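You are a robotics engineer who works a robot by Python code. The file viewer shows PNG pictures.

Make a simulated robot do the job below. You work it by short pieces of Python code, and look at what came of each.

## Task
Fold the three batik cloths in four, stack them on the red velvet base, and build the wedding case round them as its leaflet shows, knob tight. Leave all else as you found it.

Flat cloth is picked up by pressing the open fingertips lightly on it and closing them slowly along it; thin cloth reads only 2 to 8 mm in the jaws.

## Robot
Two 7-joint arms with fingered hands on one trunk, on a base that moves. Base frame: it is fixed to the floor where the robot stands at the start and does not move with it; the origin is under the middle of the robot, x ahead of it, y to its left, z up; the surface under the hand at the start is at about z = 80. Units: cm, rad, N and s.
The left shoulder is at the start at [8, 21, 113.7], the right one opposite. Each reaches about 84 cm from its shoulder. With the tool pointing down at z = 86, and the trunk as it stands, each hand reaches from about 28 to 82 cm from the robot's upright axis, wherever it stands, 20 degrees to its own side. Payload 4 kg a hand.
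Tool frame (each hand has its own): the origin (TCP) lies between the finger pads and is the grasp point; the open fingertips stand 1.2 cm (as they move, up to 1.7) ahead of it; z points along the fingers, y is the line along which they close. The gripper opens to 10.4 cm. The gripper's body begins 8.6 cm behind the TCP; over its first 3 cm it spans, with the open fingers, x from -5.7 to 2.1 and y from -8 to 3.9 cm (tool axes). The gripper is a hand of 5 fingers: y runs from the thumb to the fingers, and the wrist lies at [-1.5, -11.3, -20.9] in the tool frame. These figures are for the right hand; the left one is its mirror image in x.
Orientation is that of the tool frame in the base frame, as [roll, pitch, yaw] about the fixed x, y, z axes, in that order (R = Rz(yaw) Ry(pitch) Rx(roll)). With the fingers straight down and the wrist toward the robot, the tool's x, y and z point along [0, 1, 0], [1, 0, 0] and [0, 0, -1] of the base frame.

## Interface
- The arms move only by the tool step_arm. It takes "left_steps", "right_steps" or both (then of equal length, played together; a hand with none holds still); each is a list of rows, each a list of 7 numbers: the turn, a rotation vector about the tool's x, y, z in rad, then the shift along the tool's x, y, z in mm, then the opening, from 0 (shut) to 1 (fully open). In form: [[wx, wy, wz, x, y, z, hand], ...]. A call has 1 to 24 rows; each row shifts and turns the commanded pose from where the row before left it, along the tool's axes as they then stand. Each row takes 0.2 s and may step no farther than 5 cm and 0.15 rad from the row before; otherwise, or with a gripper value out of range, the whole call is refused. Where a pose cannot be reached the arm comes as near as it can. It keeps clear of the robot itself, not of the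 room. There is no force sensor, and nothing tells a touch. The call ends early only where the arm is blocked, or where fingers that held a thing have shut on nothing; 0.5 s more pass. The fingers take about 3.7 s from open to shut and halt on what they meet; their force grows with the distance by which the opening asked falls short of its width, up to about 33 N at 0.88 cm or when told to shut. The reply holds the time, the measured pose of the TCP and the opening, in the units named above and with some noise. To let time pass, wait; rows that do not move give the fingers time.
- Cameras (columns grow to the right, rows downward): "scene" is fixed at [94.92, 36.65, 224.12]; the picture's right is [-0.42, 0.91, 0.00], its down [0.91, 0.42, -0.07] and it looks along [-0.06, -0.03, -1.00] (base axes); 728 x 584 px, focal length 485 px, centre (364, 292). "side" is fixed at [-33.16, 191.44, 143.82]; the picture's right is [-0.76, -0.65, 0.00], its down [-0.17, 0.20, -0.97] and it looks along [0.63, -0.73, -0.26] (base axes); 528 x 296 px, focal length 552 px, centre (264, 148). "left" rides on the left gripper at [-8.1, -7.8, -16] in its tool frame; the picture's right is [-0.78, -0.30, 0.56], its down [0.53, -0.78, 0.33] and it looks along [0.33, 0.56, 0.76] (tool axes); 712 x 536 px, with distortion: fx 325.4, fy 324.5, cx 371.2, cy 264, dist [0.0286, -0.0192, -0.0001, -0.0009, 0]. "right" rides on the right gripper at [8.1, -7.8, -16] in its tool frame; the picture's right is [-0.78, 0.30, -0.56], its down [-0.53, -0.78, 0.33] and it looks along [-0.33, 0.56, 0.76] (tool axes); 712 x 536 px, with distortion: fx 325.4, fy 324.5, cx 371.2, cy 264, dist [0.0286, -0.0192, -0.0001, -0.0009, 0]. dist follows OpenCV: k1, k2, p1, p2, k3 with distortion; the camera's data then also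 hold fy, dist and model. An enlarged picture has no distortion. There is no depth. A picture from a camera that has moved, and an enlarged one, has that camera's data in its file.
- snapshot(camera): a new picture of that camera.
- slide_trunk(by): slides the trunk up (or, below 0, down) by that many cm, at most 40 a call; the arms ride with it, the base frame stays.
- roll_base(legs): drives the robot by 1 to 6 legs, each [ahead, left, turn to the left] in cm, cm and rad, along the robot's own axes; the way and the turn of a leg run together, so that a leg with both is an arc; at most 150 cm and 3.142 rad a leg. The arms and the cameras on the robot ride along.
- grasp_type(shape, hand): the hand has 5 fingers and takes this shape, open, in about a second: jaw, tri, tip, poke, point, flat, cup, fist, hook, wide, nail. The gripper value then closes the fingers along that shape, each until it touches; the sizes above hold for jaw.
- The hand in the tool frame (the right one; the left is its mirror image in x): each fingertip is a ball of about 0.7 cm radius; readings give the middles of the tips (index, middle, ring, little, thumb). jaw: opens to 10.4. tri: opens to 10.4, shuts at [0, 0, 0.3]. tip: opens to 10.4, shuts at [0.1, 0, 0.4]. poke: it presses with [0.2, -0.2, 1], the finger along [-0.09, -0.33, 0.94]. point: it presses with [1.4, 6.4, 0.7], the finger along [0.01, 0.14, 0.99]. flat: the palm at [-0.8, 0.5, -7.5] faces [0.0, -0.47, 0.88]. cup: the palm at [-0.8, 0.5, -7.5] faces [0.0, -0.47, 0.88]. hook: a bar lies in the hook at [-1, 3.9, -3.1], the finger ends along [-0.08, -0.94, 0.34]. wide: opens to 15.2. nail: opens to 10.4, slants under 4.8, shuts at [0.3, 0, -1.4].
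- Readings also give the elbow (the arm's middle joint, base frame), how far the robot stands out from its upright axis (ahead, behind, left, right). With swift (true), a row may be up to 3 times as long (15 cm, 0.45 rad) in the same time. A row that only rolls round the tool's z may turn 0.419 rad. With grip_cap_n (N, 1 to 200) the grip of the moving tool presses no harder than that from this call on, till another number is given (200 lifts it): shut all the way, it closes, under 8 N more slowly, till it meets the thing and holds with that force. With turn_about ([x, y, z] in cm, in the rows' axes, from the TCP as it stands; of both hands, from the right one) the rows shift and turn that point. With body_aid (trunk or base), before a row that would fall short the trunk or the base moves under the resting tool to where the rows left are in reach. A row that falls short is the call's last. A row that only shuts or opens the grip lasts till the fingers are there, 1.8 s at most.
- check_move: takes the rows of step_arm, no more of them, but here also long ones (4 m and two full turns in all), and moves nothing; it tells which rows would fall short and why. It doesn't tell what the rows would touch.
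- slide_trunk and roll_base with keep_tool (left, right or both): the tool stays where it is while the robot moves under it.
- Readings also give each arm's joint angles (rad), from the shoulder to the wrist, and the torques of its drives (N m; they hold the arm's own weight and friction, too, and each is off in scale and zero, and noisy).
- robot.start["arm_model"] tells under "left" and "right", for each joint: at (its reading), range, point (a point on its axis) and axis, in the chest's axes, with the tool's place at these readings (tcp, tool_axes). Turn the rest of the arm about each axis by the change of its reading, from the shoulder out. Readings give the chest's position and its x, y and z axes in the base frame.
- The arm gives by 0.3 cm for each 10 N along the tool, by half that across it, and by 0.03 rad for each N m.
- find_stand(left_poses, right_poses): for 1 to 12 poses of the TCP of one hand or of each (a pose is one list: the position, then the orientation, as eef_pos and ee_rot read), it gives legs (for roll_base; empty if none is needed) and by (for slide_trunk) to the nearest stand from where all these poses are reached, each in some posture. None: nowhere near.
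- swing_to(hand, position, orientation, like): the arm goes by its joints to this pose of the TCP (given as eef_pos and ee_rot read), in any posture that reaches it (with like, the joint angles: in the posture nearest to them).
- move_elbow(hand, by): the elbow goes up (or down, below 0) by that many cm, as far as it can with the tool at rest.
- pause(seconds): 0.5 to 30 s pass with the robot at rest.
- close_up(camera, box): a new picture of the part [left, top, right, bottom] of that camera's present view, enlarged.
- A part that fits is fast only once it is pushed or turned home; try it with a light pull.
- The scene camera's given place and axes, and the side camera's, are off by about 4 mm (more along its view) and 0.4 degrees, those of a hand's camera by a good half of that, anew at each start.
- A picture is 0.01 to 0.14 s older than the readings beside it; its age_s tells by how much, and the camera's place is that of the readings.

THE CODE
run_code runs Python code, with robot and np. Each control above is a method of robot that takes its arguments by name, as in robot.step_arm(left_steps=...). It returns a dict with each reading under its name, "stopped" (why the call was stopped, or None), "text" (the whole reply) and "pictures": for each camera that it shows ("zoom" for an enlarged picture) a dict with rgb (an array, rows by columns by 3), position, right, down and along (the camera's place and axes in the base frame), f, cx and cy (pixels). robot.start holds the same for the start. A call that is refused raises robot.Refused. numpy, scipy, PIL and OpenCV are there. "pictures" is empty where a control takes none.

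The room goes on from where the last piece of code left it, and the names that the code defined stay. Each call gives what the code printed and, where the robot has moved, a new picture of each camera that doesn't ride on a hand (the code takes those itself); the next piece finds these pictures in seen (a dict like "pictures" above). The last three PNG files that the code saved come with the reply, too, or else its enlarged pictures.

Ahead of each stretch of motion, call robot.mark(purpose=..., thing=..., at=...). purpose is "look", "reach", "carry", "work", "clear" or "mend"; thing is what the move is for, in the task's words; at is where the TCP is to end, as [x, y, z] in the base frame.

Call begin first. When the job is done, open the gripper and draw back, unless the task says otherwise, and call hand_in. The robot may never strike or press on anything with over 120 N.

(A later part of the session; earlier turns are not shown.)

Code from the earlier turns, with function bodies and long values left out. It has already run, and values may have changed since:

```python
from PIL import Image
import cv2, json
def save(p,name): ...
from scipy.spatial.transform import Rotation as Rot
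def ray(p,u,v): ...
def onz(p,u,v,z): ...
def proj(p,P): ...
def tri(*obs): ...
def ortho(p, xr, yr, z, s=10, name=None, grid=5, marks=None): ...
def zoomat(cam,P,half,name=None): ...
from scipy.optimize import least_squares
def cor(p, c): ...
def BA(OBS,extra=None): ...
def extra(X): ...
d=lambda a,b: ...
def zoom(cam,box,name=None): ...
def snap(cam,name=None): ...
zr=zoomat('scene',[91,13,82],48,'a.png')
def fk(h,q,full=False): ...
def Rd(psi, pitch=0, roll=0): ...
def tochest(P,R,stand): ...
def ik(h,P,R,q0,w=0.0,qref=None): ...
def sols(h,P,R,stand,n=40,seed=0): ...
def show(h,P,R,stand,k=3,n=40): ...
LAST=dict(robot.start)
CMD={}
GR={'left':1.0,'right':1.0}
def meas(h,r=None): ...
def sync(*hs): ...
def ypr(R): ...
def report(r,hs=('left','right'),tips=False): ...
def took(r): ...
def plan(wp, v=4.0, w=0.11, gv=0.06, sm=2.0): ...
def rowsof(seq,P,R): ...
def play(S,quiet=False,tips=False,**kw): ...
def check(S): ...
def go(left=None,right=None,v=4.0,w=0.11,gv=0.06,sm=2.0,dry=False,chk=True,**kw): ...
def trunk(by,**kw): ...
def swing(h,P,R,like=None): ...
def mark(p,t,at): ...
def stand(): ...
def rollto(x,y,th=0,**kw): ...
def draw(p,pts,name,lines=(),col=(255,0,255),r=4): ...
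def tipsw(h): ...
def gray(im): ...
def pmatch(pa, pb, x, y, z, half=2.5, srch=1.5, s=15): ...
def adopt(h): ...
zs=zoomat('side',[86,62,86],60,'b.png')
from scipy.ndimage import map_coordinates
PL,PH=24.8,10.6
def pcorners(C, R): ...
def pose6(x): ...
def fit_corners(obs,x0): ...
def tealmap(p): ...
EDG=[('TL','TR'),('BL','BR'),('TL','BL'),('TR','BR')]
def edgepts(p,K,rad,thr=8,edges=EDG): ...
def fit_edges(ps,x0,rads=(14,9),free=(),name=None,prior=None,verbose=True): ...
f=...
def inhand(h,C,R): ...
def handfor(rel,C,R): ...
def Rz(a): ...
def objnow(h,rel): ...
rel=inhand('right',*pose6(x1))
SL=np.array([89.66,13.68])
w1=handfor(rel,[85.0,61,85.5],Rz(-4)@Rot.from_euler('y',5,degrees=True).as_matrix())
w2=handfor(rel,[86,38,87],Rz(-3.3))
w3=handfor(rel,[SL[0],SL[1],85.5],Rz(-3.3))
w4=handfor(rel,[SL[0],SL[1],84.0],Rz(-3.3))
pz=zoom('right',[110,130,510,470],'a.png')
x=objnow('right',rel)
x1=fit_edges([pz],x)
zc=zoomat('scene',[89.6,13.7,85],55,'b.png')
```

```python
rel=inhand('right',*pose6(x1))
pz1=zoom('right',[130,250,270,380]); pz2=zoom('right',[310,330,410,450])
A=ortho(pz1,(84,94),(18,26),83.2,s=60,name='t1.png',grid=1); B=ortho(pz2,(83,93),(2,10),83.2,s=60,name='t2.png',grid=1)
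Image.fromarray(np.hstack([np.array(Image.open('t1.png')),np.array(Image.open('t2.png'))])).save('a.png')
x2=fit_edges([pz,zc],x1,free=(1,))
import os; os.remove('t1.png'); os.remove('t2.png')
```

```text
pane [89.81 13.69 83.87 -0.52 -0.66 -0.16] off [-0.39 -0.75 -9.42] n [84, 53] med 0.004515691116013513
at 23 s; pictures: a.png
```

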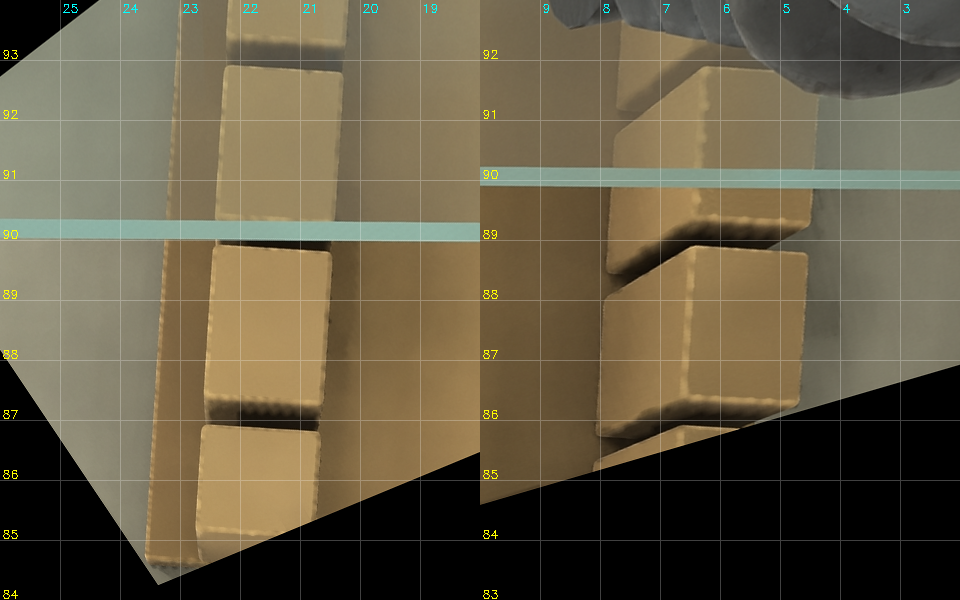

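```python
print([np.round(p['position'],3).tolist() for p in (pz,pz1,pz2)],[np.round(p['along'],4).tolist() for p in (pz,pz1,pz2)])
def moveobj(h,xnow,C,R):
    # hand command that takes the held thing from pose xnow to (C,R)
    C0,R0=pose6(xnow); D=R@R0.T; P,T=CMD[h]; Pm,_=meas(h)
    return np.array(C)+D@(Pm-C0)+(P-Pm),D@T
w=moveobj('right',x1,[89.55,13.6,83.45],Rz(-3.55))
go(right=[(*w,0,0.5)],w=0.03,tips=True)
pz=zoom('right',[110,130,510,470],'b.png'); x1=fit_edges([pz],np.array([89.55,13.6,83.45,-3.5,0,0]))
def side2(ims,name):
    H=max(i.shape[0] for i in ims); Image.fromarray(np.hstack([np.pad(i,((0,H-i.shape[0]),(0,4),(0,0))) for i in ims])).save(name)
_ortho0=ortho
def og(p,xr,yr,z,s=60,grid=1,marks=None):
    ortho(p,xr,yr,z,s,name='/tmp/o.png',grid=grid,marks=marks); return np.array(Image.open('/tmp/o.png'))
pz1=zoom('right',[130,250,270,380]); pz2=zoom('right',[310,330,410,450])
side2([og(pz1,(86,94),(18,26),83.2),og(pz2,(85,93),(2,10),83.2)],'a.png')
```

```text
[[79.511, 22.117, 106.956], [79.511, 22.117, 106.956], [79.511, 22.117, 106.956]] [[0.6625, -0.3537, -0.6602], [0.6625, -0.3537, -0.6602], [0.6625, -0.3537, -0.6602]]
{"right joints allow a turn about the tool's z of": [0.0, 0.0]}
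r t24.6 [89.37 13.68 91.9 ] ypr [-4.09 -8.51 -0.52] err [ 0.09  0.01 -0.07] [0.1  0.05 0.15] w 0.4 q [ 0.83  1.16 -1.36  0.69  1.23 -0.59 -0.12] el [45.1, 15.9, 115.9]
   tips [[0.88, 0.7, 0.32], [-0.9, 0.67, 0.24], [-2.52, -0.5, -6.55], [-3.73, -0.53, -7.15], [0.08, -0.46, 0.15]] tq [1.11, 17.93, 3.93, 3.51, -0.02, 1.08, 0.01]
pane [89.49 13.64 83.53 -4.32 -0.06  0.4 ] off [0. 0. 0.] n [81] med 0.005510811874454501
at 25 s; pictures: scene, side, b.png, o.png, a.png
```

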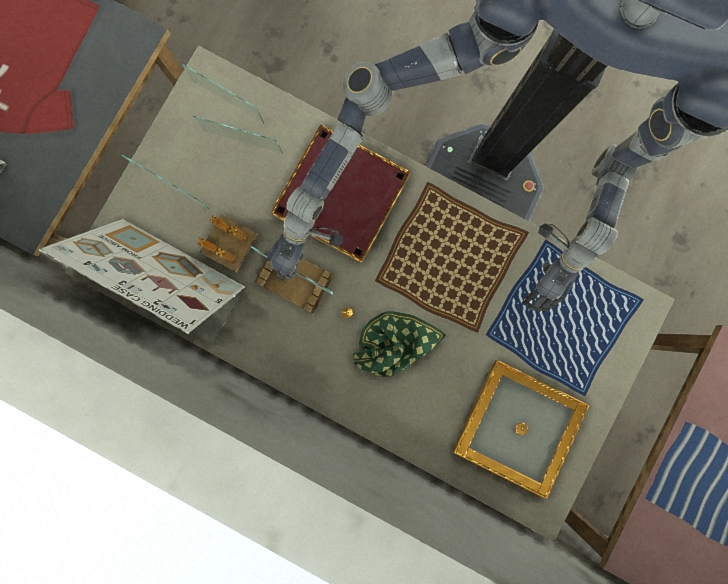

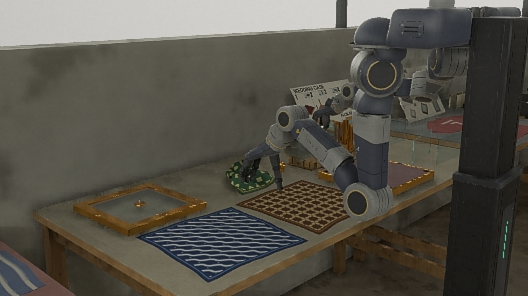

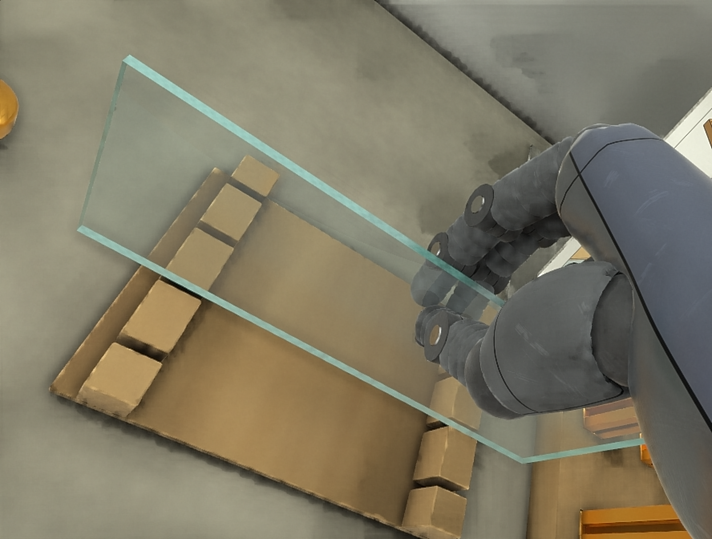

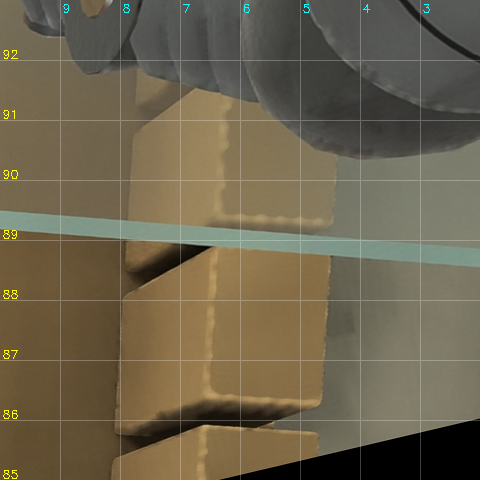

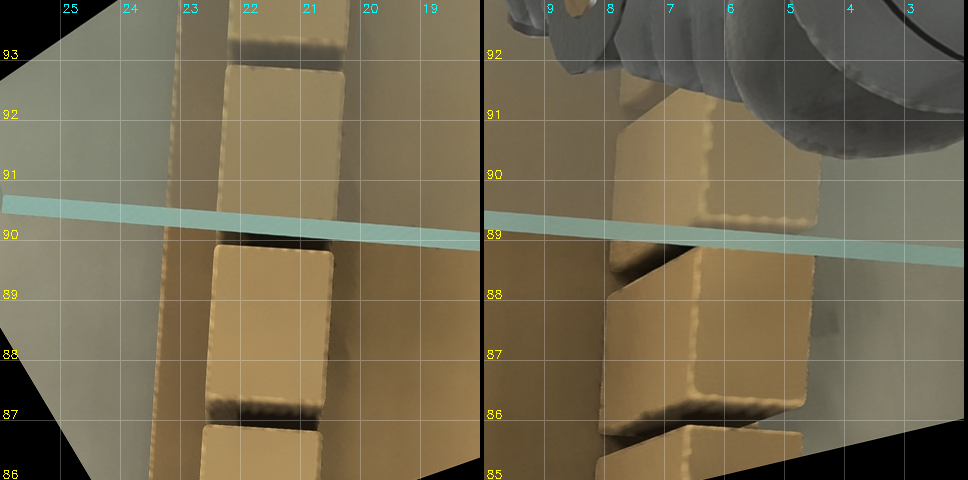

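```python
def og(p,xr,yr,z,s=60,grid=1,marks=None):
    im=ortho(p,xr,yr,z,s,grid=0).copy(); ov=im.copy()
    xs=np.arange(np.ceil(xr[0]/grid)*grid,xr[1],grid); ys=np.arange(np.ceil(yr[0]/grid)*grid,yr[1],grid)
    for x in xs: r=int(round((xr[1]-x)*s)); cv2.line(ov,(0,r),(im.shape[1],r),(255,255,255),1)
    for y in ys: c=int(round((yr[1]-y)*s)); cv2.line(ov,(c,0),(c,im.shape[0]),(255,255,255),1)
    im=cv2.addWeighted(ov,0.25,im,0.75,0)
    for x in xs: cv2.putText(im,'%g'%x,(2,int(round((xr[1]-x)*s))-2),0,0.4,(255,255,0),1)
    for y in ys: cv2.putText(im,'%g'%y,(int(round((yr[1]-y)*s))+2,12),0,0.4,(0,255,255),1)
    for m in (marks if marks is not None else []):
        cv2.drawMarker(im,(int(round((yr[1]-m[1])*s)),int(round((xr[1]-m[0])*s))),(255,0,255),cv2.MARKER_CROSS,10,1)
    return im
wa=moveobj('right',x1,[89.57,13.64,83.45],Rz(-3.75))
wb=moveobj('right',x1,[89.57,13.64,82.7],Rz(-3.75))
go(right=[(*wa,0,0.1),(*wb,0,0.3)],w=0.01,sm=1,tips=True)
pz=zoom('right',[110,130,510,470],'b.png'); x1=fit_edges([pz],np.array([89.55,13.6,82.8,-3.5,0,0]))
pz1=zoom('right',[130,250,270,380]); pz2=zoom('right',[310,330,410,450])
side2([og(pz1,(86,94),(18,26),83.2),og(pz2,(85,93),(2,10),83.2)],'a.png')
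```

```text
{"right joints allow a turn about the tool's z of": [0.0, 0.0]}
r t26.1 [89.43 13.78 91.04] ypr [-3.5  -8.23 -1.1 ] err [ 0.05  0.06 -0.11] [-0.06  0.28  0.1 ] w 0.4 q [ 0.81  1.15 -1.36  0.67  1.24 -0.58 -0.15] el [45.4, 16.3, 115.6]
   tips [[0.88, 0.7, 0.32], [-0.9, 0.67, 0.24], [-2.52, -0.5, -6.55], [-3.73, -0.53, -7.15], [0.08, -0.46, 0.15]] tq [1.66, 17.76, 3.3, 3.42, -0.01, 1.15, 0.03]
pane [89.53 13.66 82.65 -3.67 -0.   -0.19] off [0. 0. 0.] n [71] med 0.003326264365757966
at 26 s; pictures: scene, side, b.png, a.png
```

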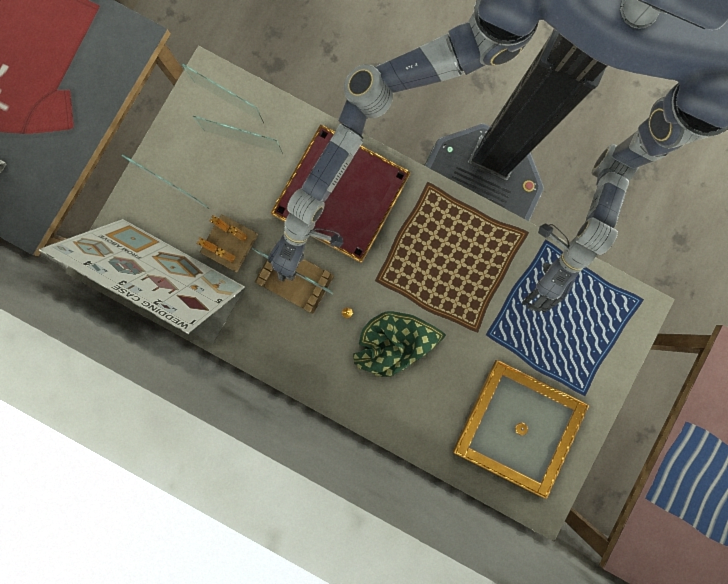

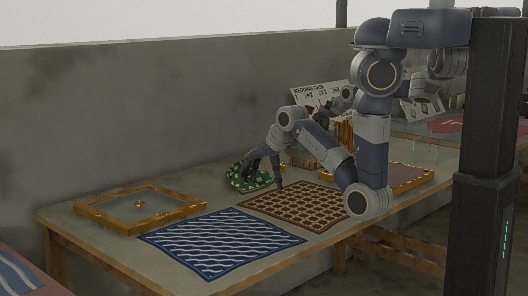

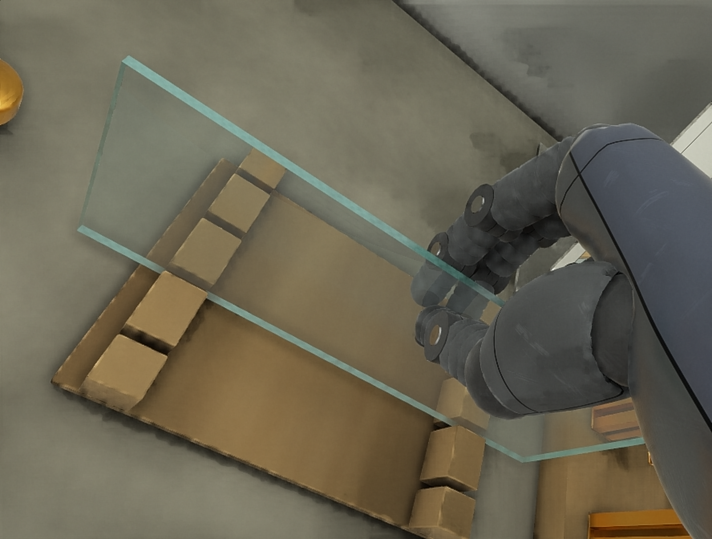

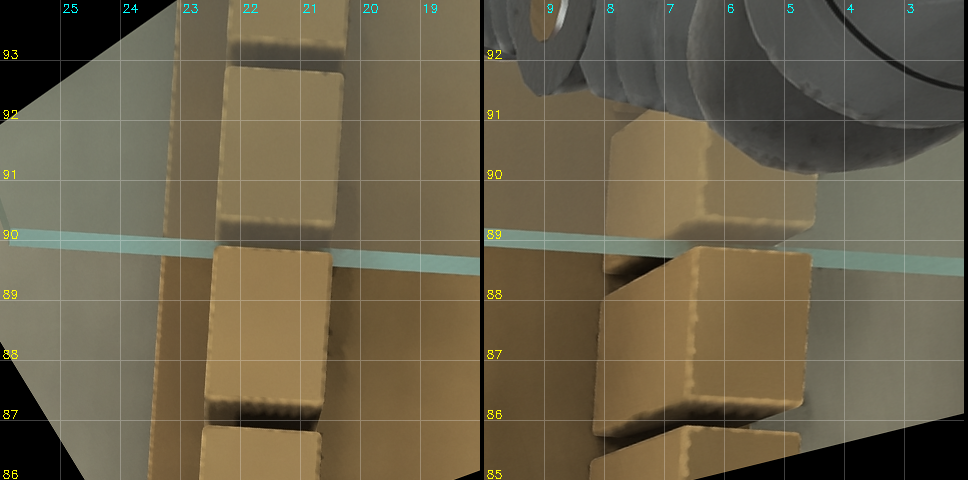

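```python
print(tri((zr,678,279),(pz,54,381)))
P,T=CMD['right']
go(right=[(P-[0,0,1.85],T,0,0.6)],sm=1,tips=True)
x1=fit_edges([zoom('right',[110,130,510,470])],np.array([89.55,13.6,80.8,-3.5,0,0]))
```

```text
(array([85.31, 23.73, 80.13]), [0.11, 0.11])
{"right joints allow a turn about the tool's z of": [0.0, 0.0]}
r t27.3 [89.48 13.78 89.26] ypr [-3.5  -8.23 -1.1 ] err [ 0.1   0.06 -0.04] [-0.06  0.28  0.1 ] w 0.4 q [ 0.78  1.13 -1.34  0.61  1.26 -0.55 -0.2 ] el [45.7, 17.1, 114.8]
   tips [[0.88, 0.7, 0.32], [-0.9, 0.67, 0.24], [-2.52, -0.5, -6.55], [-3.73, -0.53, -7.15], [0.08, -0.46, 0.15]] tq [0.83, 18.0, 3.36, 3.35, 0.16, 0.97, -0.04]
pane [89.55 13.67 80.95 -3.35  0.02  0.65] off [0. 0. 0.] n [39] med 0.0008386681117116358
at 27 s; pictures: scene, side, 085_zoom.png
```

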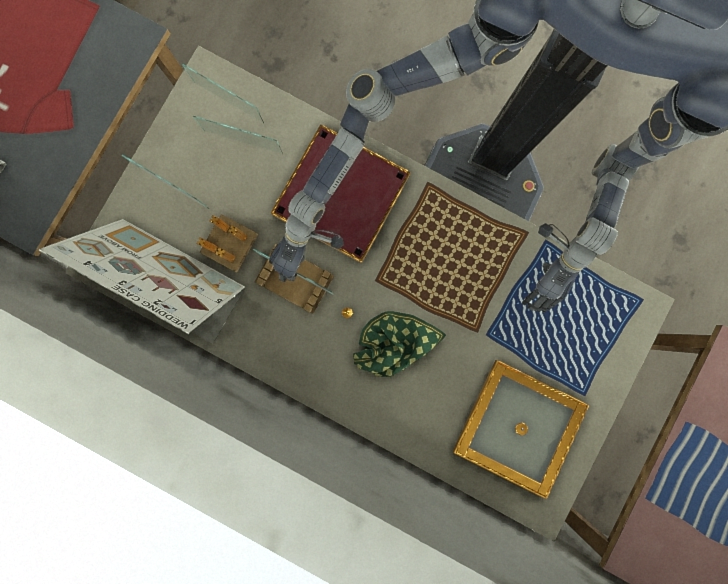

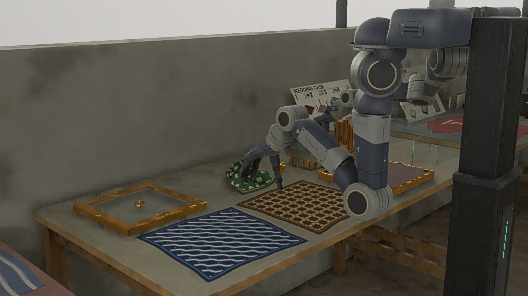

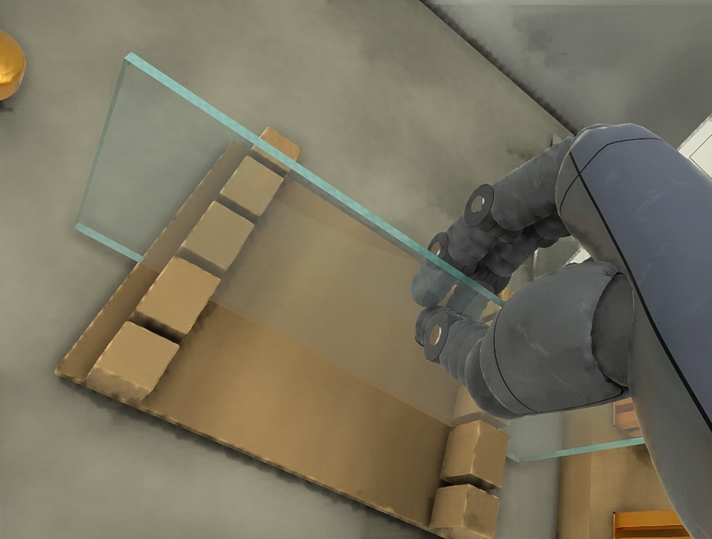

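```python
zc=zoomat('scene',[65,53,80],100)
def outline(p,xr,yr,z,test,s=10):
    im=ortho(p,xr,yr,z,s,grid=0).astype(np.float32); m=test(im).astype(np.uint8)
    m=cv2.morphologyEx(m,cv2.MORPH_CLOSE,np.ones((5,5),np.uint8))
    c=max(cv2.findContours(m,cv2.RETR_EXTERNAL,cv2.CHAIN_APPROX_NONE)[0],key=cv2.contourArea)[:,0]
    return np.c_[xr[1]-c[:,1]/s,yr[1]-c[:,0]/s]
ob=outline(zc,(44,86),(33,73),80.2,lambda im:(im[...,0]>im[...,1]*1.2))
for x in(50,55,60,65,70,75,80):
    q=ob[np.abs(ob[:,0]-x)<0.1]; print(x,q[:,1].min(),q[:,1].max())
for y in(38,45,53,61,68):
    q=ob[np.abs(ob[:,1]-y)<0.1]; print('y',y,q[:,0].min(),q[:,0].max())
mark('clear','glass pane, in its rack',CMD['right'][0]+[0,0,6])
P,T=CMD['right']
go(right=[(P,T,0.25),(P+[-0.5,0,6],T,0.4,2.5)],sm=1.5)
```

```text
50 37.1 71.2
55 36.9 70.5
60 36.3 70.1
65 35.6 69.9
70 35.6 69.4
75 35.6 69.2
80 35.4 69.5
y 38 47.5 81.7
y 45 48.3 81.9
y 53 48.7 83.0
y 61 49.3 82.7
y 68 48.6 82.7
{"right joints allow a turn about the tool's z of": [1.571, -0.698]}
r t30.3 [89.   13.73 95.26] ypr [-3.5  -8.23 -1.1 ] err [ 0.12  0.01 -0.04] [-0.06  0.28  0.1 ] w 3.92 q [ 0.87  1.22 -1.38  0.79  1.2  -0.66 -0.05] el [44.5, 14.7, 117.3]
at 30 s; pictures: scene, side, 087_zoom.png
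```

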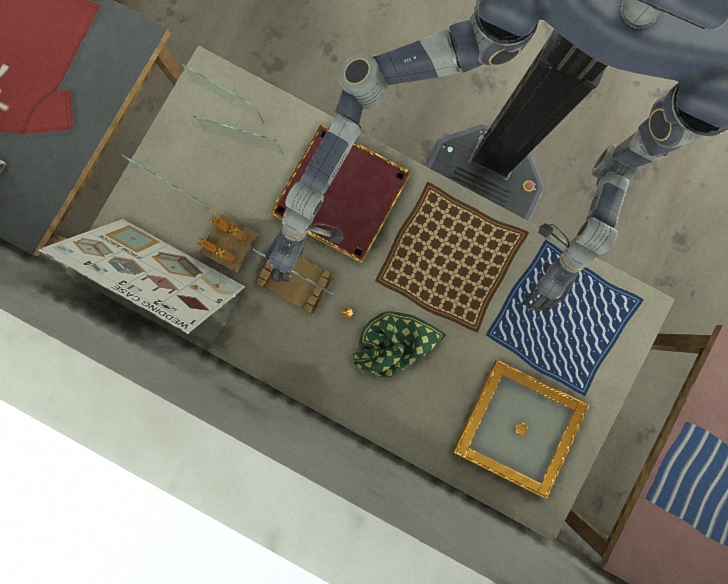

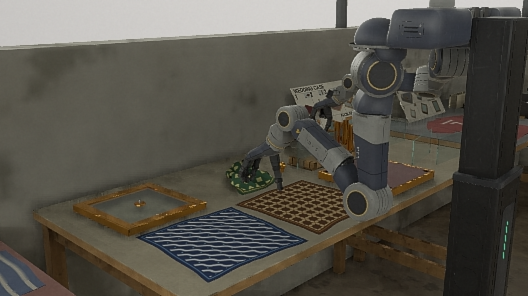

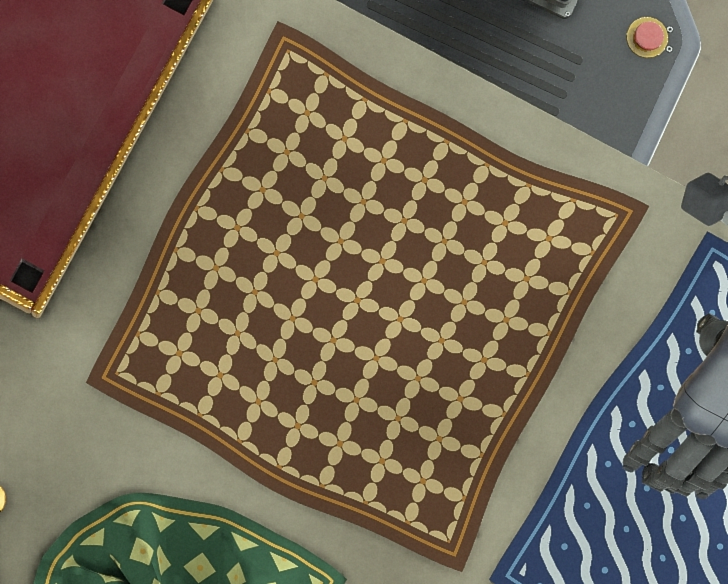

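```python
mark('reach','brown batik cloth',[64.6,37.8,81.2])
sync()
Rr=Rd(-2); 
go(left=[([65.6,68.5,88],Rr,0.62),([65.6,67.8,84.5],Rr,0.55),([65.6,67.8,81.25],Rr,0.55,1.2)],
   right=[([70,32,93],Rd(-2,-2),0.55),([64.6,37.8,84.5],Rr,0.55),([64.6,37.8,81.25],Rr,0.55,1.2)],tips=True)
side2([snap('left')['rgb'],snap('right')['rgb']],'a.png')
zoomat('side',[65,53,82],90,'b.png');
```

```text
{"left joints allow a turn about the tool's z of": [3.665, -2.793], "right joints allow a turn about the tool's z of": [1.745, -0.873]}
l t33.6 [65.61 67.77 81.3 ] ypr [-1.71 -0.02 -0.11] err [ 0.01 -0.03  0.05] [-0.12 -0.02  0.29] w 5.8 q [ 0.58 -0.02 -0.93  1.65 -0.24 -1.03  0.38] el [26.2, 79.9, 98.2]
   tips [[-0.63, 3.58, 0.38], [1.06, 3.62, 0.43], [2.79, 3.56, -0.06], [4.22, 3.73, -1.17], [0.06, -3.57, 0.31]] tq [0.42, 2.44, -0.36, 5.73, -0.27, 0.84, -0.12]
r t33.6 [64.56 37.89 81.31] ypr [-1.99 -0.09  0.29] err [-0.04  0.09  0.06] [ 0.28 -0.1   0.01] w 5.68 q [ 1.36  0.72 -2.06  1.73  0.12 -0.93  0.93] el [30.5, 17.1, 106.2]
   tips [[0.84, 3.54, 0.44], [-0.8, 3.56, 0.47], [-2.52, -0.7, -5.58], [-3.58, -0.8, -6.17], [0.03, -3.62, 0.35]] tq [1.81, 6.68, 2.73, 4.33, -0.54, 0.23, -0.01]
at 34 s; pictures: scene, side, a.png, b.png
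```

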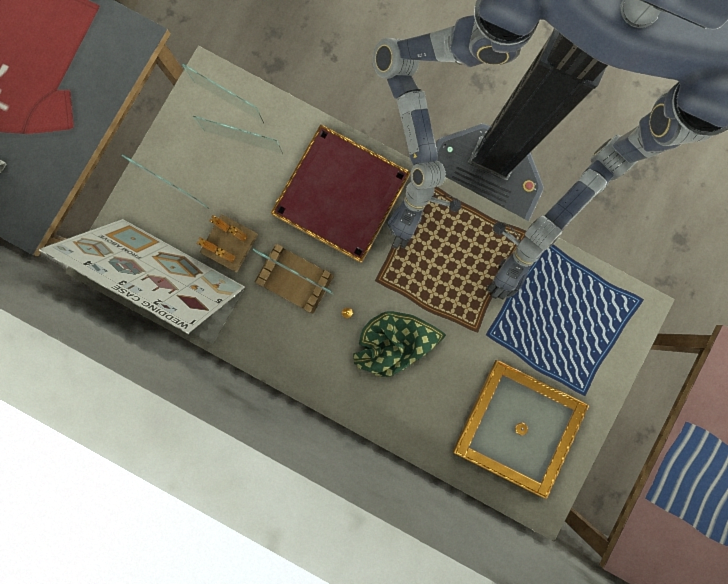

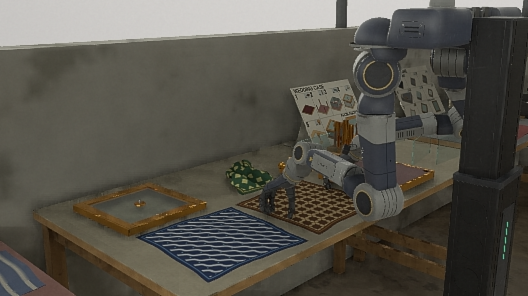

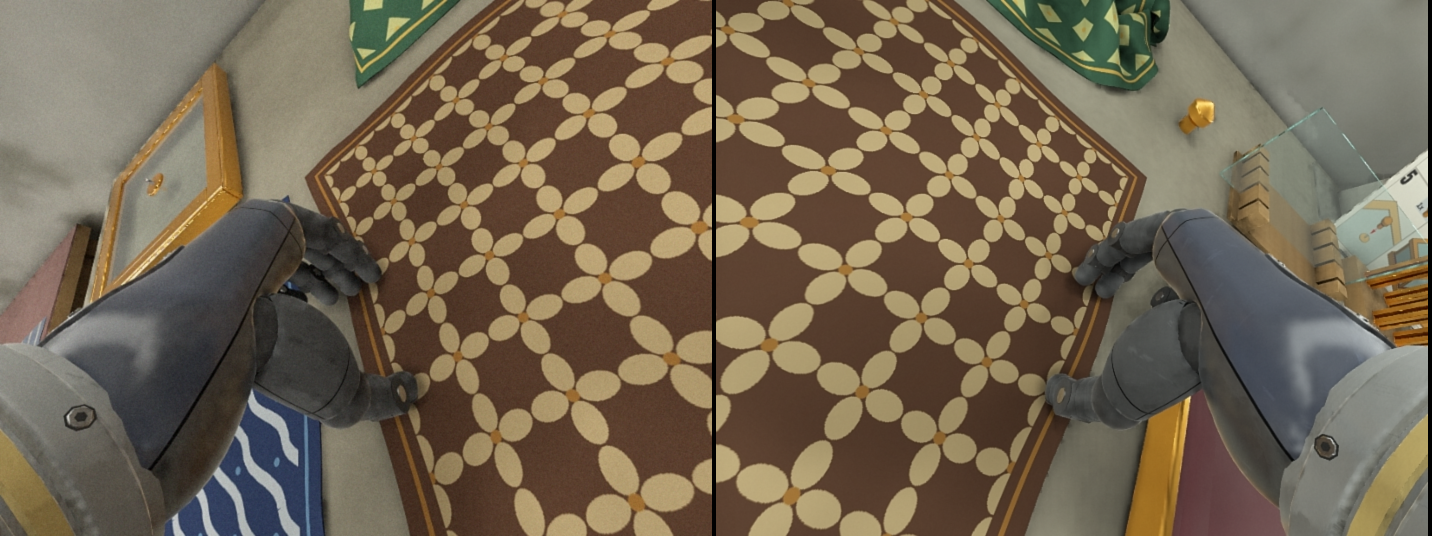

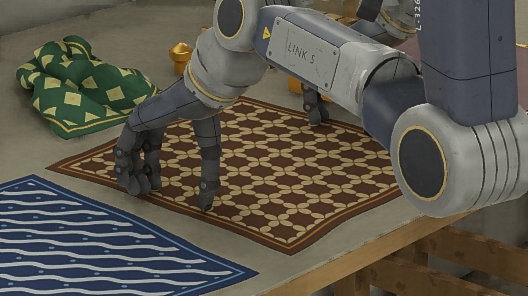

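```python
LOG=[]
_took=took
def took(r):
    LOG.append({k:v for k,v in r.items() if k not in('pictures','text')}); return _took(r)
LOG.append({k:v for k,v in LAST.items() if k not in('pictures','text')})
def dtq(h,r0,r1=None):
    # force at the TCP from the change of the drives' torques
    r1=r1 or LAST; q=r1[h+'_joint angles']; p,T,pts,axs=fk(h,q,True)
    J=np.cross(axs,(p-pts)/100); d=np.array(r1[h+'_joint torques'])-r0[h+'_joint torques']
    return np.array(r1['chest axes']).T@np.linalg.lstsq(J,d,rcond=None)[0]
r0=dict(LAST)
dz=np.array([0,0,-0.3])
go(left=[(CMD['left'][0]+dz,None,None,0.3)],right=[(CMD['right'][0]+dz,None,None,0.3)],sm=0,tips=True,chk=False)
print(dtq('left',r0),dtq('right',r0))
go(left=[(None,None,0)],right=[(None,None,0)],gv=0.04,sm=0,tips=True,chk=False,grip_cap_n=200)
print(dtq('left',r0),dtq('right',r0))
side2([snap('left')['rgb'],snap('right')['rgb']],'a.png')
zoomat('side',[65,53,82],90,'b.png');
```

```text
{"left joints allow a turn about the tool's z of": [3.665, -1.92], "right joints allow a turn about the tool's z of": [1.92, -0.873]}
l t34.2 [65.62 67.78 81.26] ypr [-1.71 -0.21 -0.11] err [ 0.02 -0.02  0.31] [-0.12 -0.2   0.29] w 5.8 q [ 0.58 -0.02 -0.93  1.65 -0.24 -1.02  0.38] el [26.2, 79.9, 98.2]
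   tips [[-0.63, 3.58, 0.38], [1.06, 3.62, 0.43], [2.79, 3.56, -0.06], [4.22, 3.73, -1.17], [0.06, -3.57, 0.31]] tq [0.35, 2.25, -0.61, 3.91, -0.17, 0.29, -0.16]
r t34.2 [64.58 37.91 81.26] ypr [-2.   -0.32  0.29] err [-0.02  0.11  0.31] [ 0.28 -0.33  0.01] w 5.68 q [ 1.36  0.71 -2.05  1.73  0.12 -0.93  0.93] el [30.5, 17.2, 106.1]
   tips [[0.84, 3.54, 0.44], [-0.95, 3.51, 0.43], [-2.52, -0.7, -5.58], [-3.58, -0.8, -6.17], [-0.01, -3.64, 0.3]] tq [0.41, 6.08, 1.73, 3.13, 0.11, -0.03, -0.07]
[ 2.22 -0.65 -5.11] [ 1.84  1.76 -5.68]
{"left joints allow a turn about the tool's z of": [3.665, -1.92], "right joints allow a turn about the tool's z of": [1.92, -0.873]}
l t42.1 [65.63 67.75 81.32] ypr [-1.82 -0.21 -0.29] err [ 0.03 -0.05  0.37] [-0.29 -0.2   0.18] w 0.0 q [ 0.58 -0.02 -0.93  1.65 -0.23 -1.02  0.37] el [26.2, 79.9, 98.2]
   tips [[-0.6, 0.52, 0.49], [1.12, 0.1, 0.4], [2.71, 0.01, 0.09], [4.39, 0.21, -1.16], [0.18, -0.49, 0.39]] tq [0.16, 1.34, -0.84, 2.7, -0.03, -0.29, -0.17]
r t42.1 [64.56 37.86 81.21] ypr [-2.   -0.21  0.4 ] err [-0.04  0.06  0.26] [ 0.39 -0.22  0.01] w 0.48 q [ 1.36  0.72 -2.05  1.72  0.12 -0.93  0.93] el [30.5, 17.2, 106.1]
   tips [[0.84, 1.19, 0.32], [-0.97, 0.27, 0.0], [-2.51, -0.54, -6.63], [-3.7, -0.63, -7.02], [0.29, 0.0, -0.21]] tq [0.61, 6.83, 1.9, 3.45, -0.11, 0.18, -0.08]
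[ 1.3  -0.79 -7.64] [ 1.2   0.94 -3.82]
at 44 s; pictures: scene, side, a.png, b.png
```

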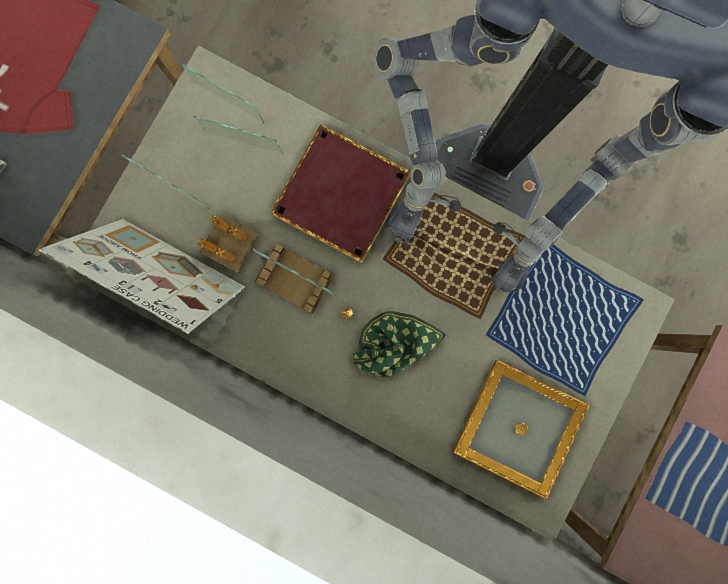

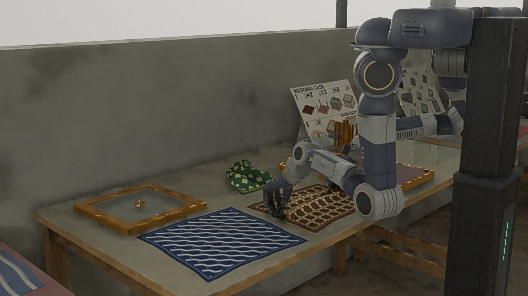

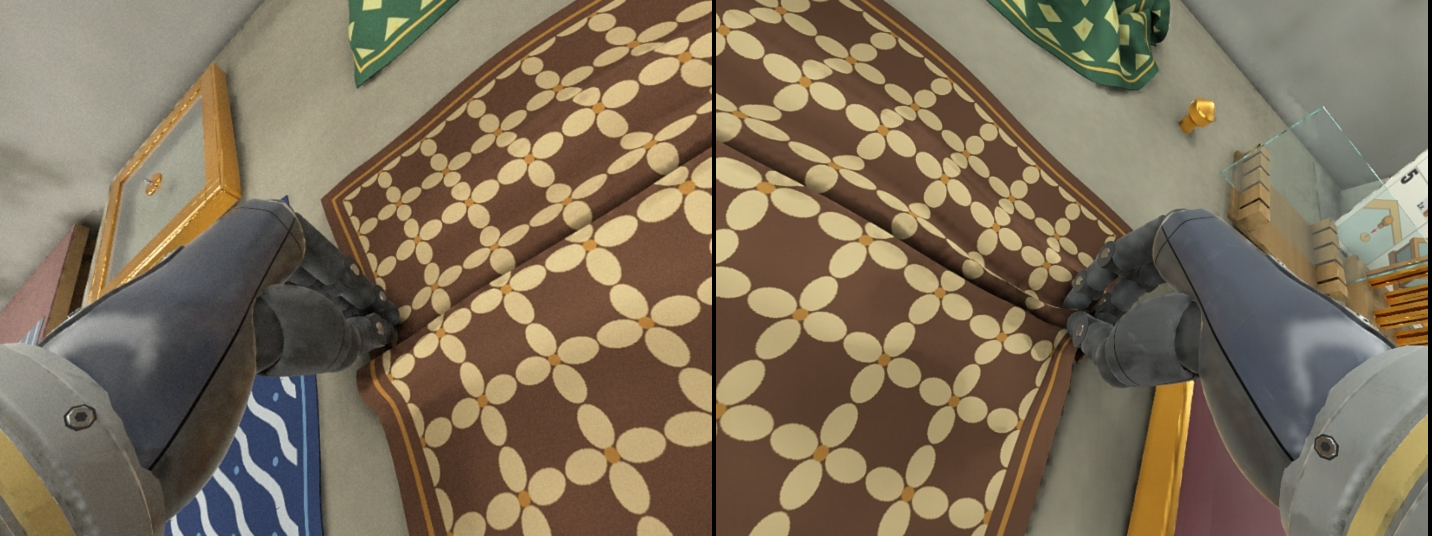

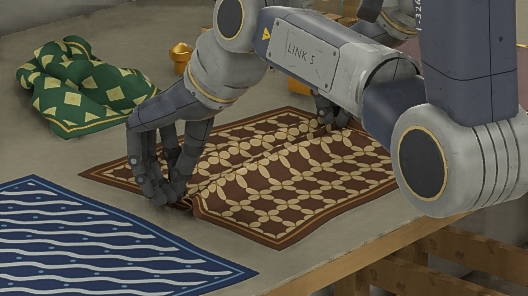

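```python
mark('work','brown batik cloth, first fold',[64.6,37.8,99])
PLf=CMD['left'][0].copy(); PRt=CMD['right'][0].copy()
go(left=[(PLf+[0,0,7],None,0,1.2)],right=[(PRt+[0,0,7],None,0,1.2)],tips=True)
side2([snap('left')['rgb'],snap('right')['rgb']],'a.png')
zoomat('side',[65,53,86],90,'b.png');
```

```text
{"left joints allow a turn about the tool's z of": [3.84, -1.222], "right joints allow a turn about the tool's z of": [1.222, -0.698]}
l t47.3 [65.57 67.83 87.99] ypr [-1.82  0.21 -0.17] err [-0.03  0.03  0.04] [-0.16  0.21  0.18] w 0.0 q [ 0.54  0.07 -0.94  1.83 -0.17 -1.27  0.39] el [28.6, 81.4, 98.2]
   tips [[-0.82, 0.37, 0.52], [1.08, 0.34, 0.46], [2.67, 0.33, 0.04], [4.3, 0.65, -1.16], [0.14, -0.43, 0.23]] tq [0.56, 3.29, -0.31, 5.77, -0.19, 0.83, -0.15]
r t47.3 [64.63 37.81 87.93] ypr [-1.99 -0.02  0.29] err [ 0.03  0.01 -0.02] [ 0.29 -0.03  0.01] w 0.32 q [ 1.32  0.81 -1.94  1.91  0.25 -1.1   0.89] el [31.6, 15.6, 107.9]
   tips [[0.84, 1.2, 0.38], [-0.9, 0.33, 0.05], [-2.51, -0.54, -6.63], [-3.7, -0.63, -7.02], [0.24, 0.14, -0.02]] tq [1.03, 8.06, 3.74, 4.85, -0.64, 0.51, -0.04]
at 47 s; pictures: scene, side, a.png, b.png
```

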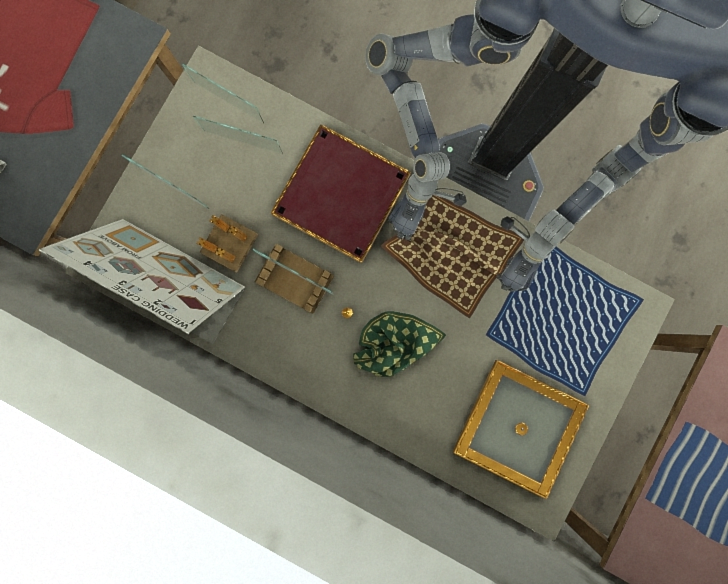

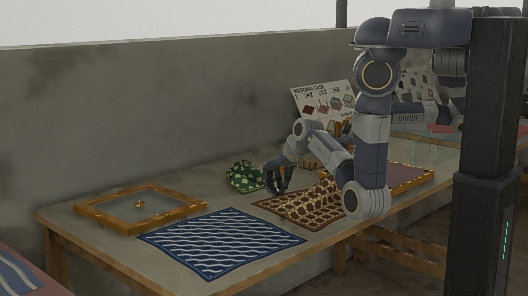

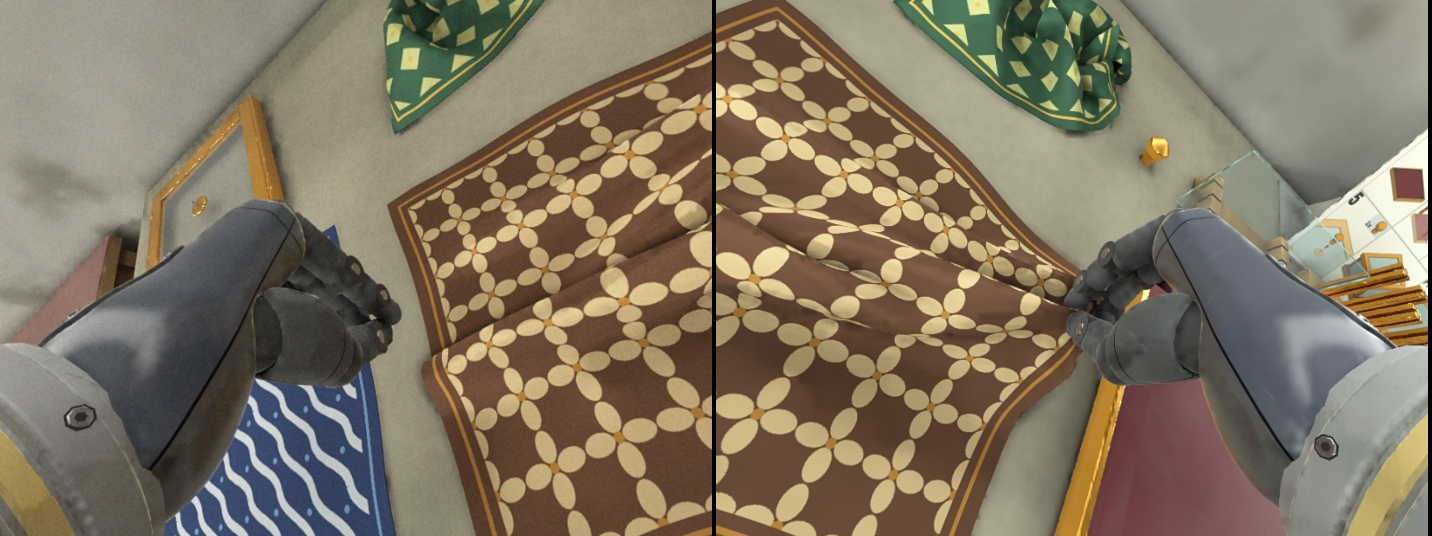

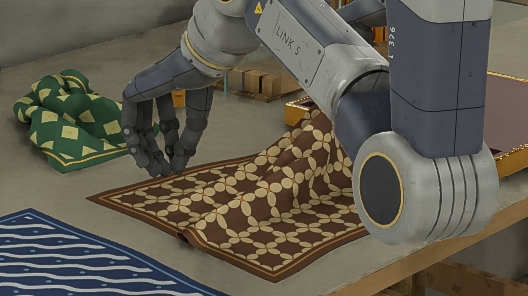

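```python
zc=zoomat('scene',[65,55,81],90,'b.png')
pl=snap('left')
plz=zoom('left',[340,170,640,470],'c.png')
side2([og(pl,(46,84),(50,74),80.3,s=20,grid=2),og(zc,(46,84),(32,74),80.3,s=20,grid=2)],'a.png')
```

```text
at 47 s; pictures: b.png, c.png, a.png
```

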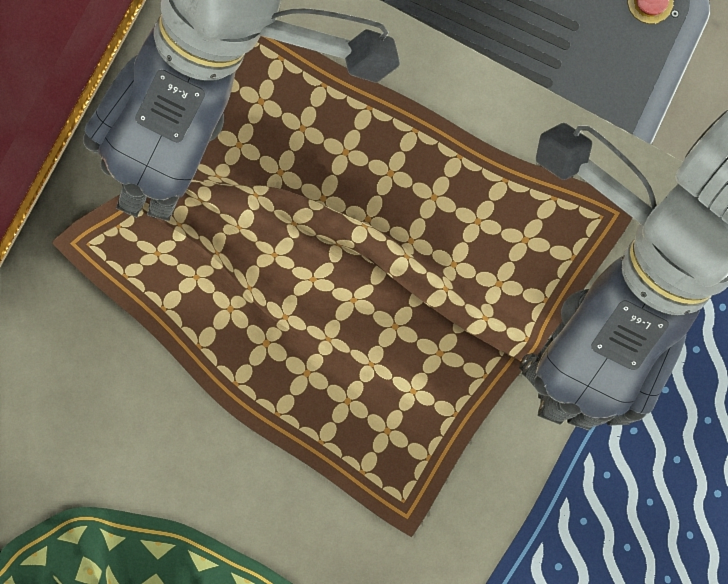

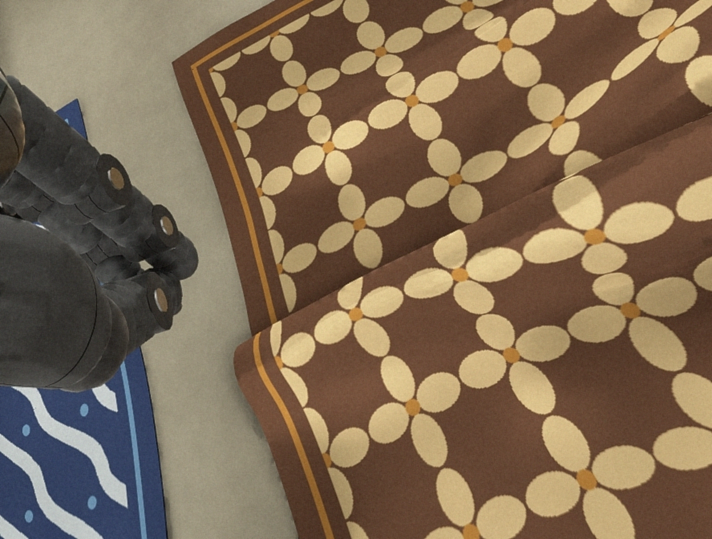

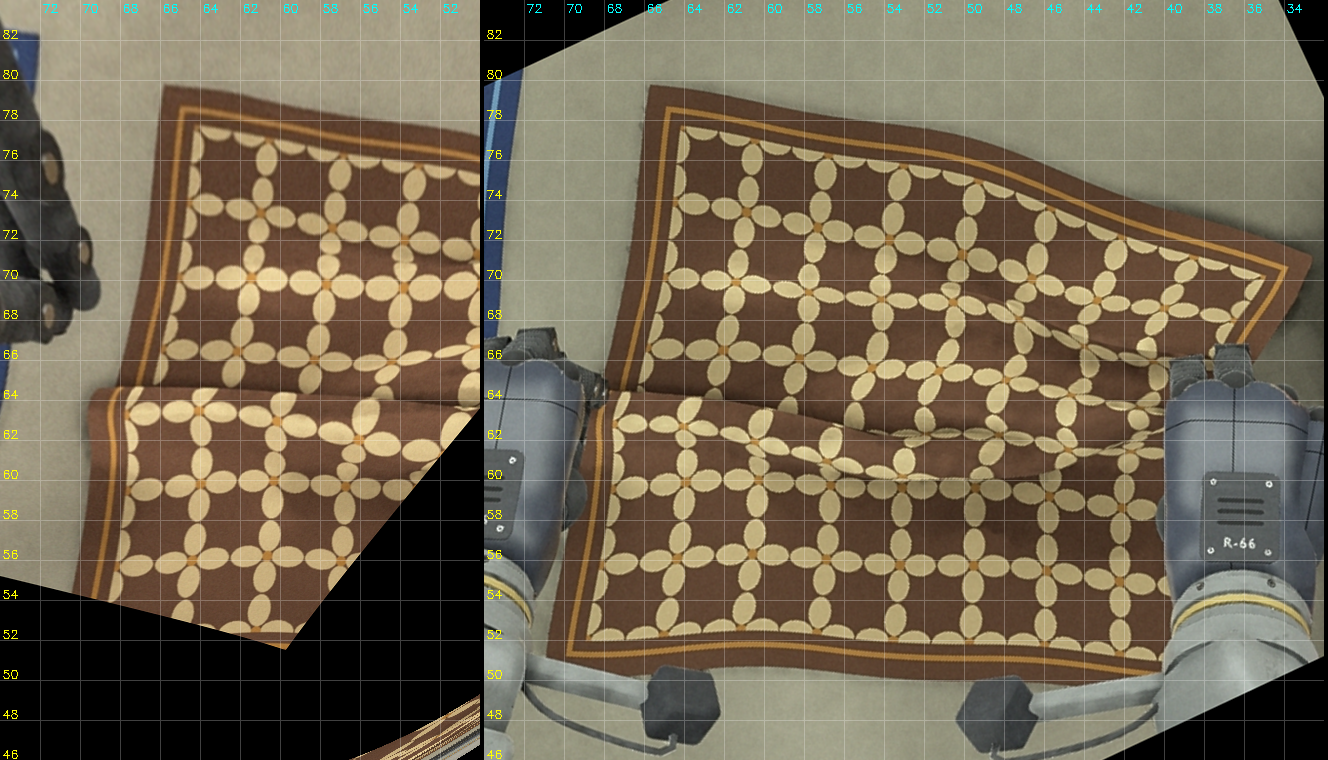

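```python
mark('mend','brown batik cloth, left edge',[64.95,65.6,81])
r=took(robot.grasp_type(shape='tri',hand='left')); GR['left']=1.0
Rl=Rd(-10,1.0)
go(left=[([64.95,65.6,83.5],Rl,0.6,2),([64.95,65.6,80.9],Rl,0.6,1.0)],tips=True)
r0=dict(LAST)
snap('left','a.png')
go(left=[(None,None,0.0)],gv=0.1,sm=0,tips=True,chk=False)
print(dtq('left',r0))
zoom('left',[280,200,520,420],'b.png');
```

```text
{"left joints allow a turn about the tool's z of": [3.491, -2.967], 'stopped in row 12 (left hand)': 'the held thing left the tool; the commanded pose is now the measured one'}
STOPPED stopped in row 12 (left hand): the held thing left the tool; the commanded pose is now the measured one
l t52.4 [65.08 65.62 81.28] ypr [-9.61 -1.01 -0.29] err [0.13 0.02 0.38] [-0.28  0.04  0.39] w 6.92 q [ 0.55 -0.04 -0.9   1.65 -0.16 -0.98  0.23] el [25.7, 79.7, 98.3]
   tips [[-0.89, 3.8, 0.36], [0.92, 3.92, 0.33], [2.55, -0.71, -5.51], [3.58, -0.77, -6.16], [0.0, -4.39, 0.33]] tq [0.44, 1.21, -0.62, 5.37, -0.01, 0.53, -0.15]
time: 52.4
left_eef_pos: [65.08, 65.62, 81.28]
left_ee_rot: [3.124, 0.005, 1.403]
left_gripper_width: 6.92
left_shape: tri
left_fingertips: [[-0.89, 3.8, 0.36], [0.92, 3.92, 0.33], [2.55, -0.71, -5.51], [3.58, -0.77, -6.16], [0.0, -4.39, 0.33]]
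left_joint angles: [0.55, -0.035, -0.902, 1.653, -0.162, -0.979, 0.229]
left_joint torques: [0.44, 1.21, -0.62, 5.37, -0.01, 0.53, -0.15]
left_elbow: [25.7, 79.7, 98.3]
right_eef_pos: [64.59, 37.79, 87.86]
right_ee_rot: [-3.142, -0.005, 1.536]
right_gripper_width: 0.32
right_shape: tri
right_fingertips: [[0.84, 1.2, 0.38], [-0.9, 0.33, 0.05], [-2.51, -0.54, -6.63], [-3.7, -0.63, -7.02], [0.24, 0.14, -0.02]]
right_joint angles: [1.325, 0.803, -1.941, 1.906, 0.25, -1.103, 0.892]
right_joint torques: [1.36, 7.87, 3.37, 4.88, -0.69, 0.48, -0.03]
right_elbow: [31.6, 15.6, 107.9]
left joints allow a turn about the tool's z of: [3.491, -2.967]
trunk travel left (down, up): [-65.7, 18.3]
robot x, y, heading: [20.22, 58.37, -0.015]
stands out: [52.0, 27.0, 30.0, 51.0]
chest position: [20.52, 58.46, 128.19]
chest axes: [[1.0, -0.0073, -0.0016], [0.0073, 1.0, 0.0007], [0.0016, -0.0007, 1.0]]
stopped in row 12 (left hand): the held thing left the tool; the commanded pose is now the measured one
Traceback (most recent call last):
  File "code33", line 5, in <module>
    go(left=[([64.95,65.6,83.5],Rl,0.6,2),([64.95,65.6,80.9],Rl,0.6,1.0)],tips=True)
    ~~^^^^^^^^^^^^^^^^^^^^^^^^^^^^^^^^^^^^^^^^^^^^^^^^^^^^^^^^^^^^^^^^^^^^^^^^^^^^^^
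  File "code14", line 71, in go
    return play(S,**kw)
  File "code14", line 56, in play
    if r['stopped']: report(r,hs,True); print(r['text']); sync(*hs); raise RuntimeError('stopped')
                                                                     ^^^^^^^^^^^^^^^^^^^^^^^^^^^^^
RuntimeError: stopped
at 53 s; pictures: scene, side
```

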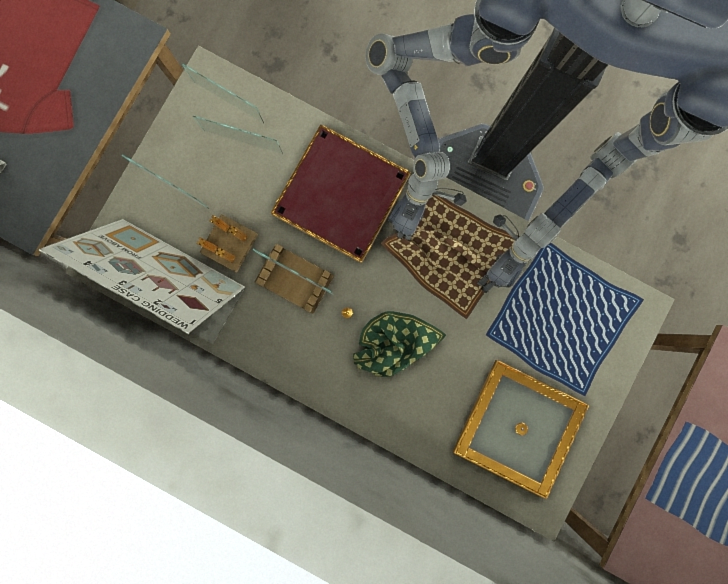

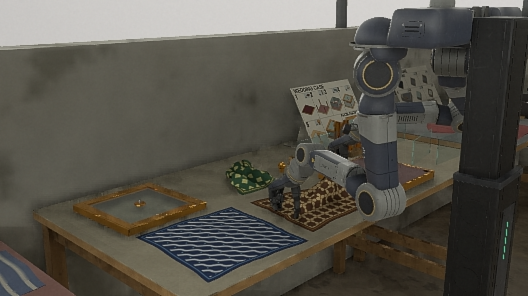

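```python
snap('left','a.png')
r0=dict(LAST); GR['left']=0.62
go(left=[(CMD['left'][0]+[0,0,-0.35],None,0.62,0.35)],sm=0,tips=True,chk=False); print(dtq('left',r0))
go(left=[(None,None,0.0)],gv=0.11,sm=0,tips=True,chk=False)
print(dtq('left',r0))
zoom('left',[280,200,520,420],'b.png');
```

```text
{"left joints allow a turn about the tool's z of": [3.491, -2.618]}
l t53.3 [64.94 65.62 81.26] ypr [-9.61 -0.78 -0.4 ] err [-0.14  0.    0.33] [-0.07  0.25 -0.  ] w 5.68 q [ 0.55 -0.03 -0.9   1.65 -0.16 -0.98  0.23] el [25.7, 79.7, 98.3]
   tips [[-0.92, 3.3, 0.45], [0.92, 3.35, 0.4], [2.46, -0.72, -5.82], [3.56, -0.79, -6.42], [-0.02, -3.77, 0.35]] tq [0.53, 1.72, -0.82, 2.91, -0.02, 0.58, -0.15]
[ 7.   -2.3  -8.69]
{"left joints allow a turn about the tool's z of": [3.491, -2.618]}
l t58.0 [65.06 65.62 81.11] ypr [-9.6  -1.41 -0.4 ] err [-0.02  0.    0.18] [-0.18 -0.38  0.  ] w 0.52 q [ 0.55 -0.04 -0.9   1.65 -0.17 -0.96  0.23] el [25.5, 79.5, 98.3]
   tips [[-1.41, 0.63, 0.29], [0.81, 1.15, 0.3], [2.47, -0.51, -6.52], [3.81, -0.58, -7.03], [-0.23, -0.46, 0.09]] tq [-0.01, 1.02, -1.41, 3.7, 0.12, 0.19, -0.13]
[ 3.1  -2.27 -5.23]
at 58 s; pictures: scene, side, a.png, b.png
```

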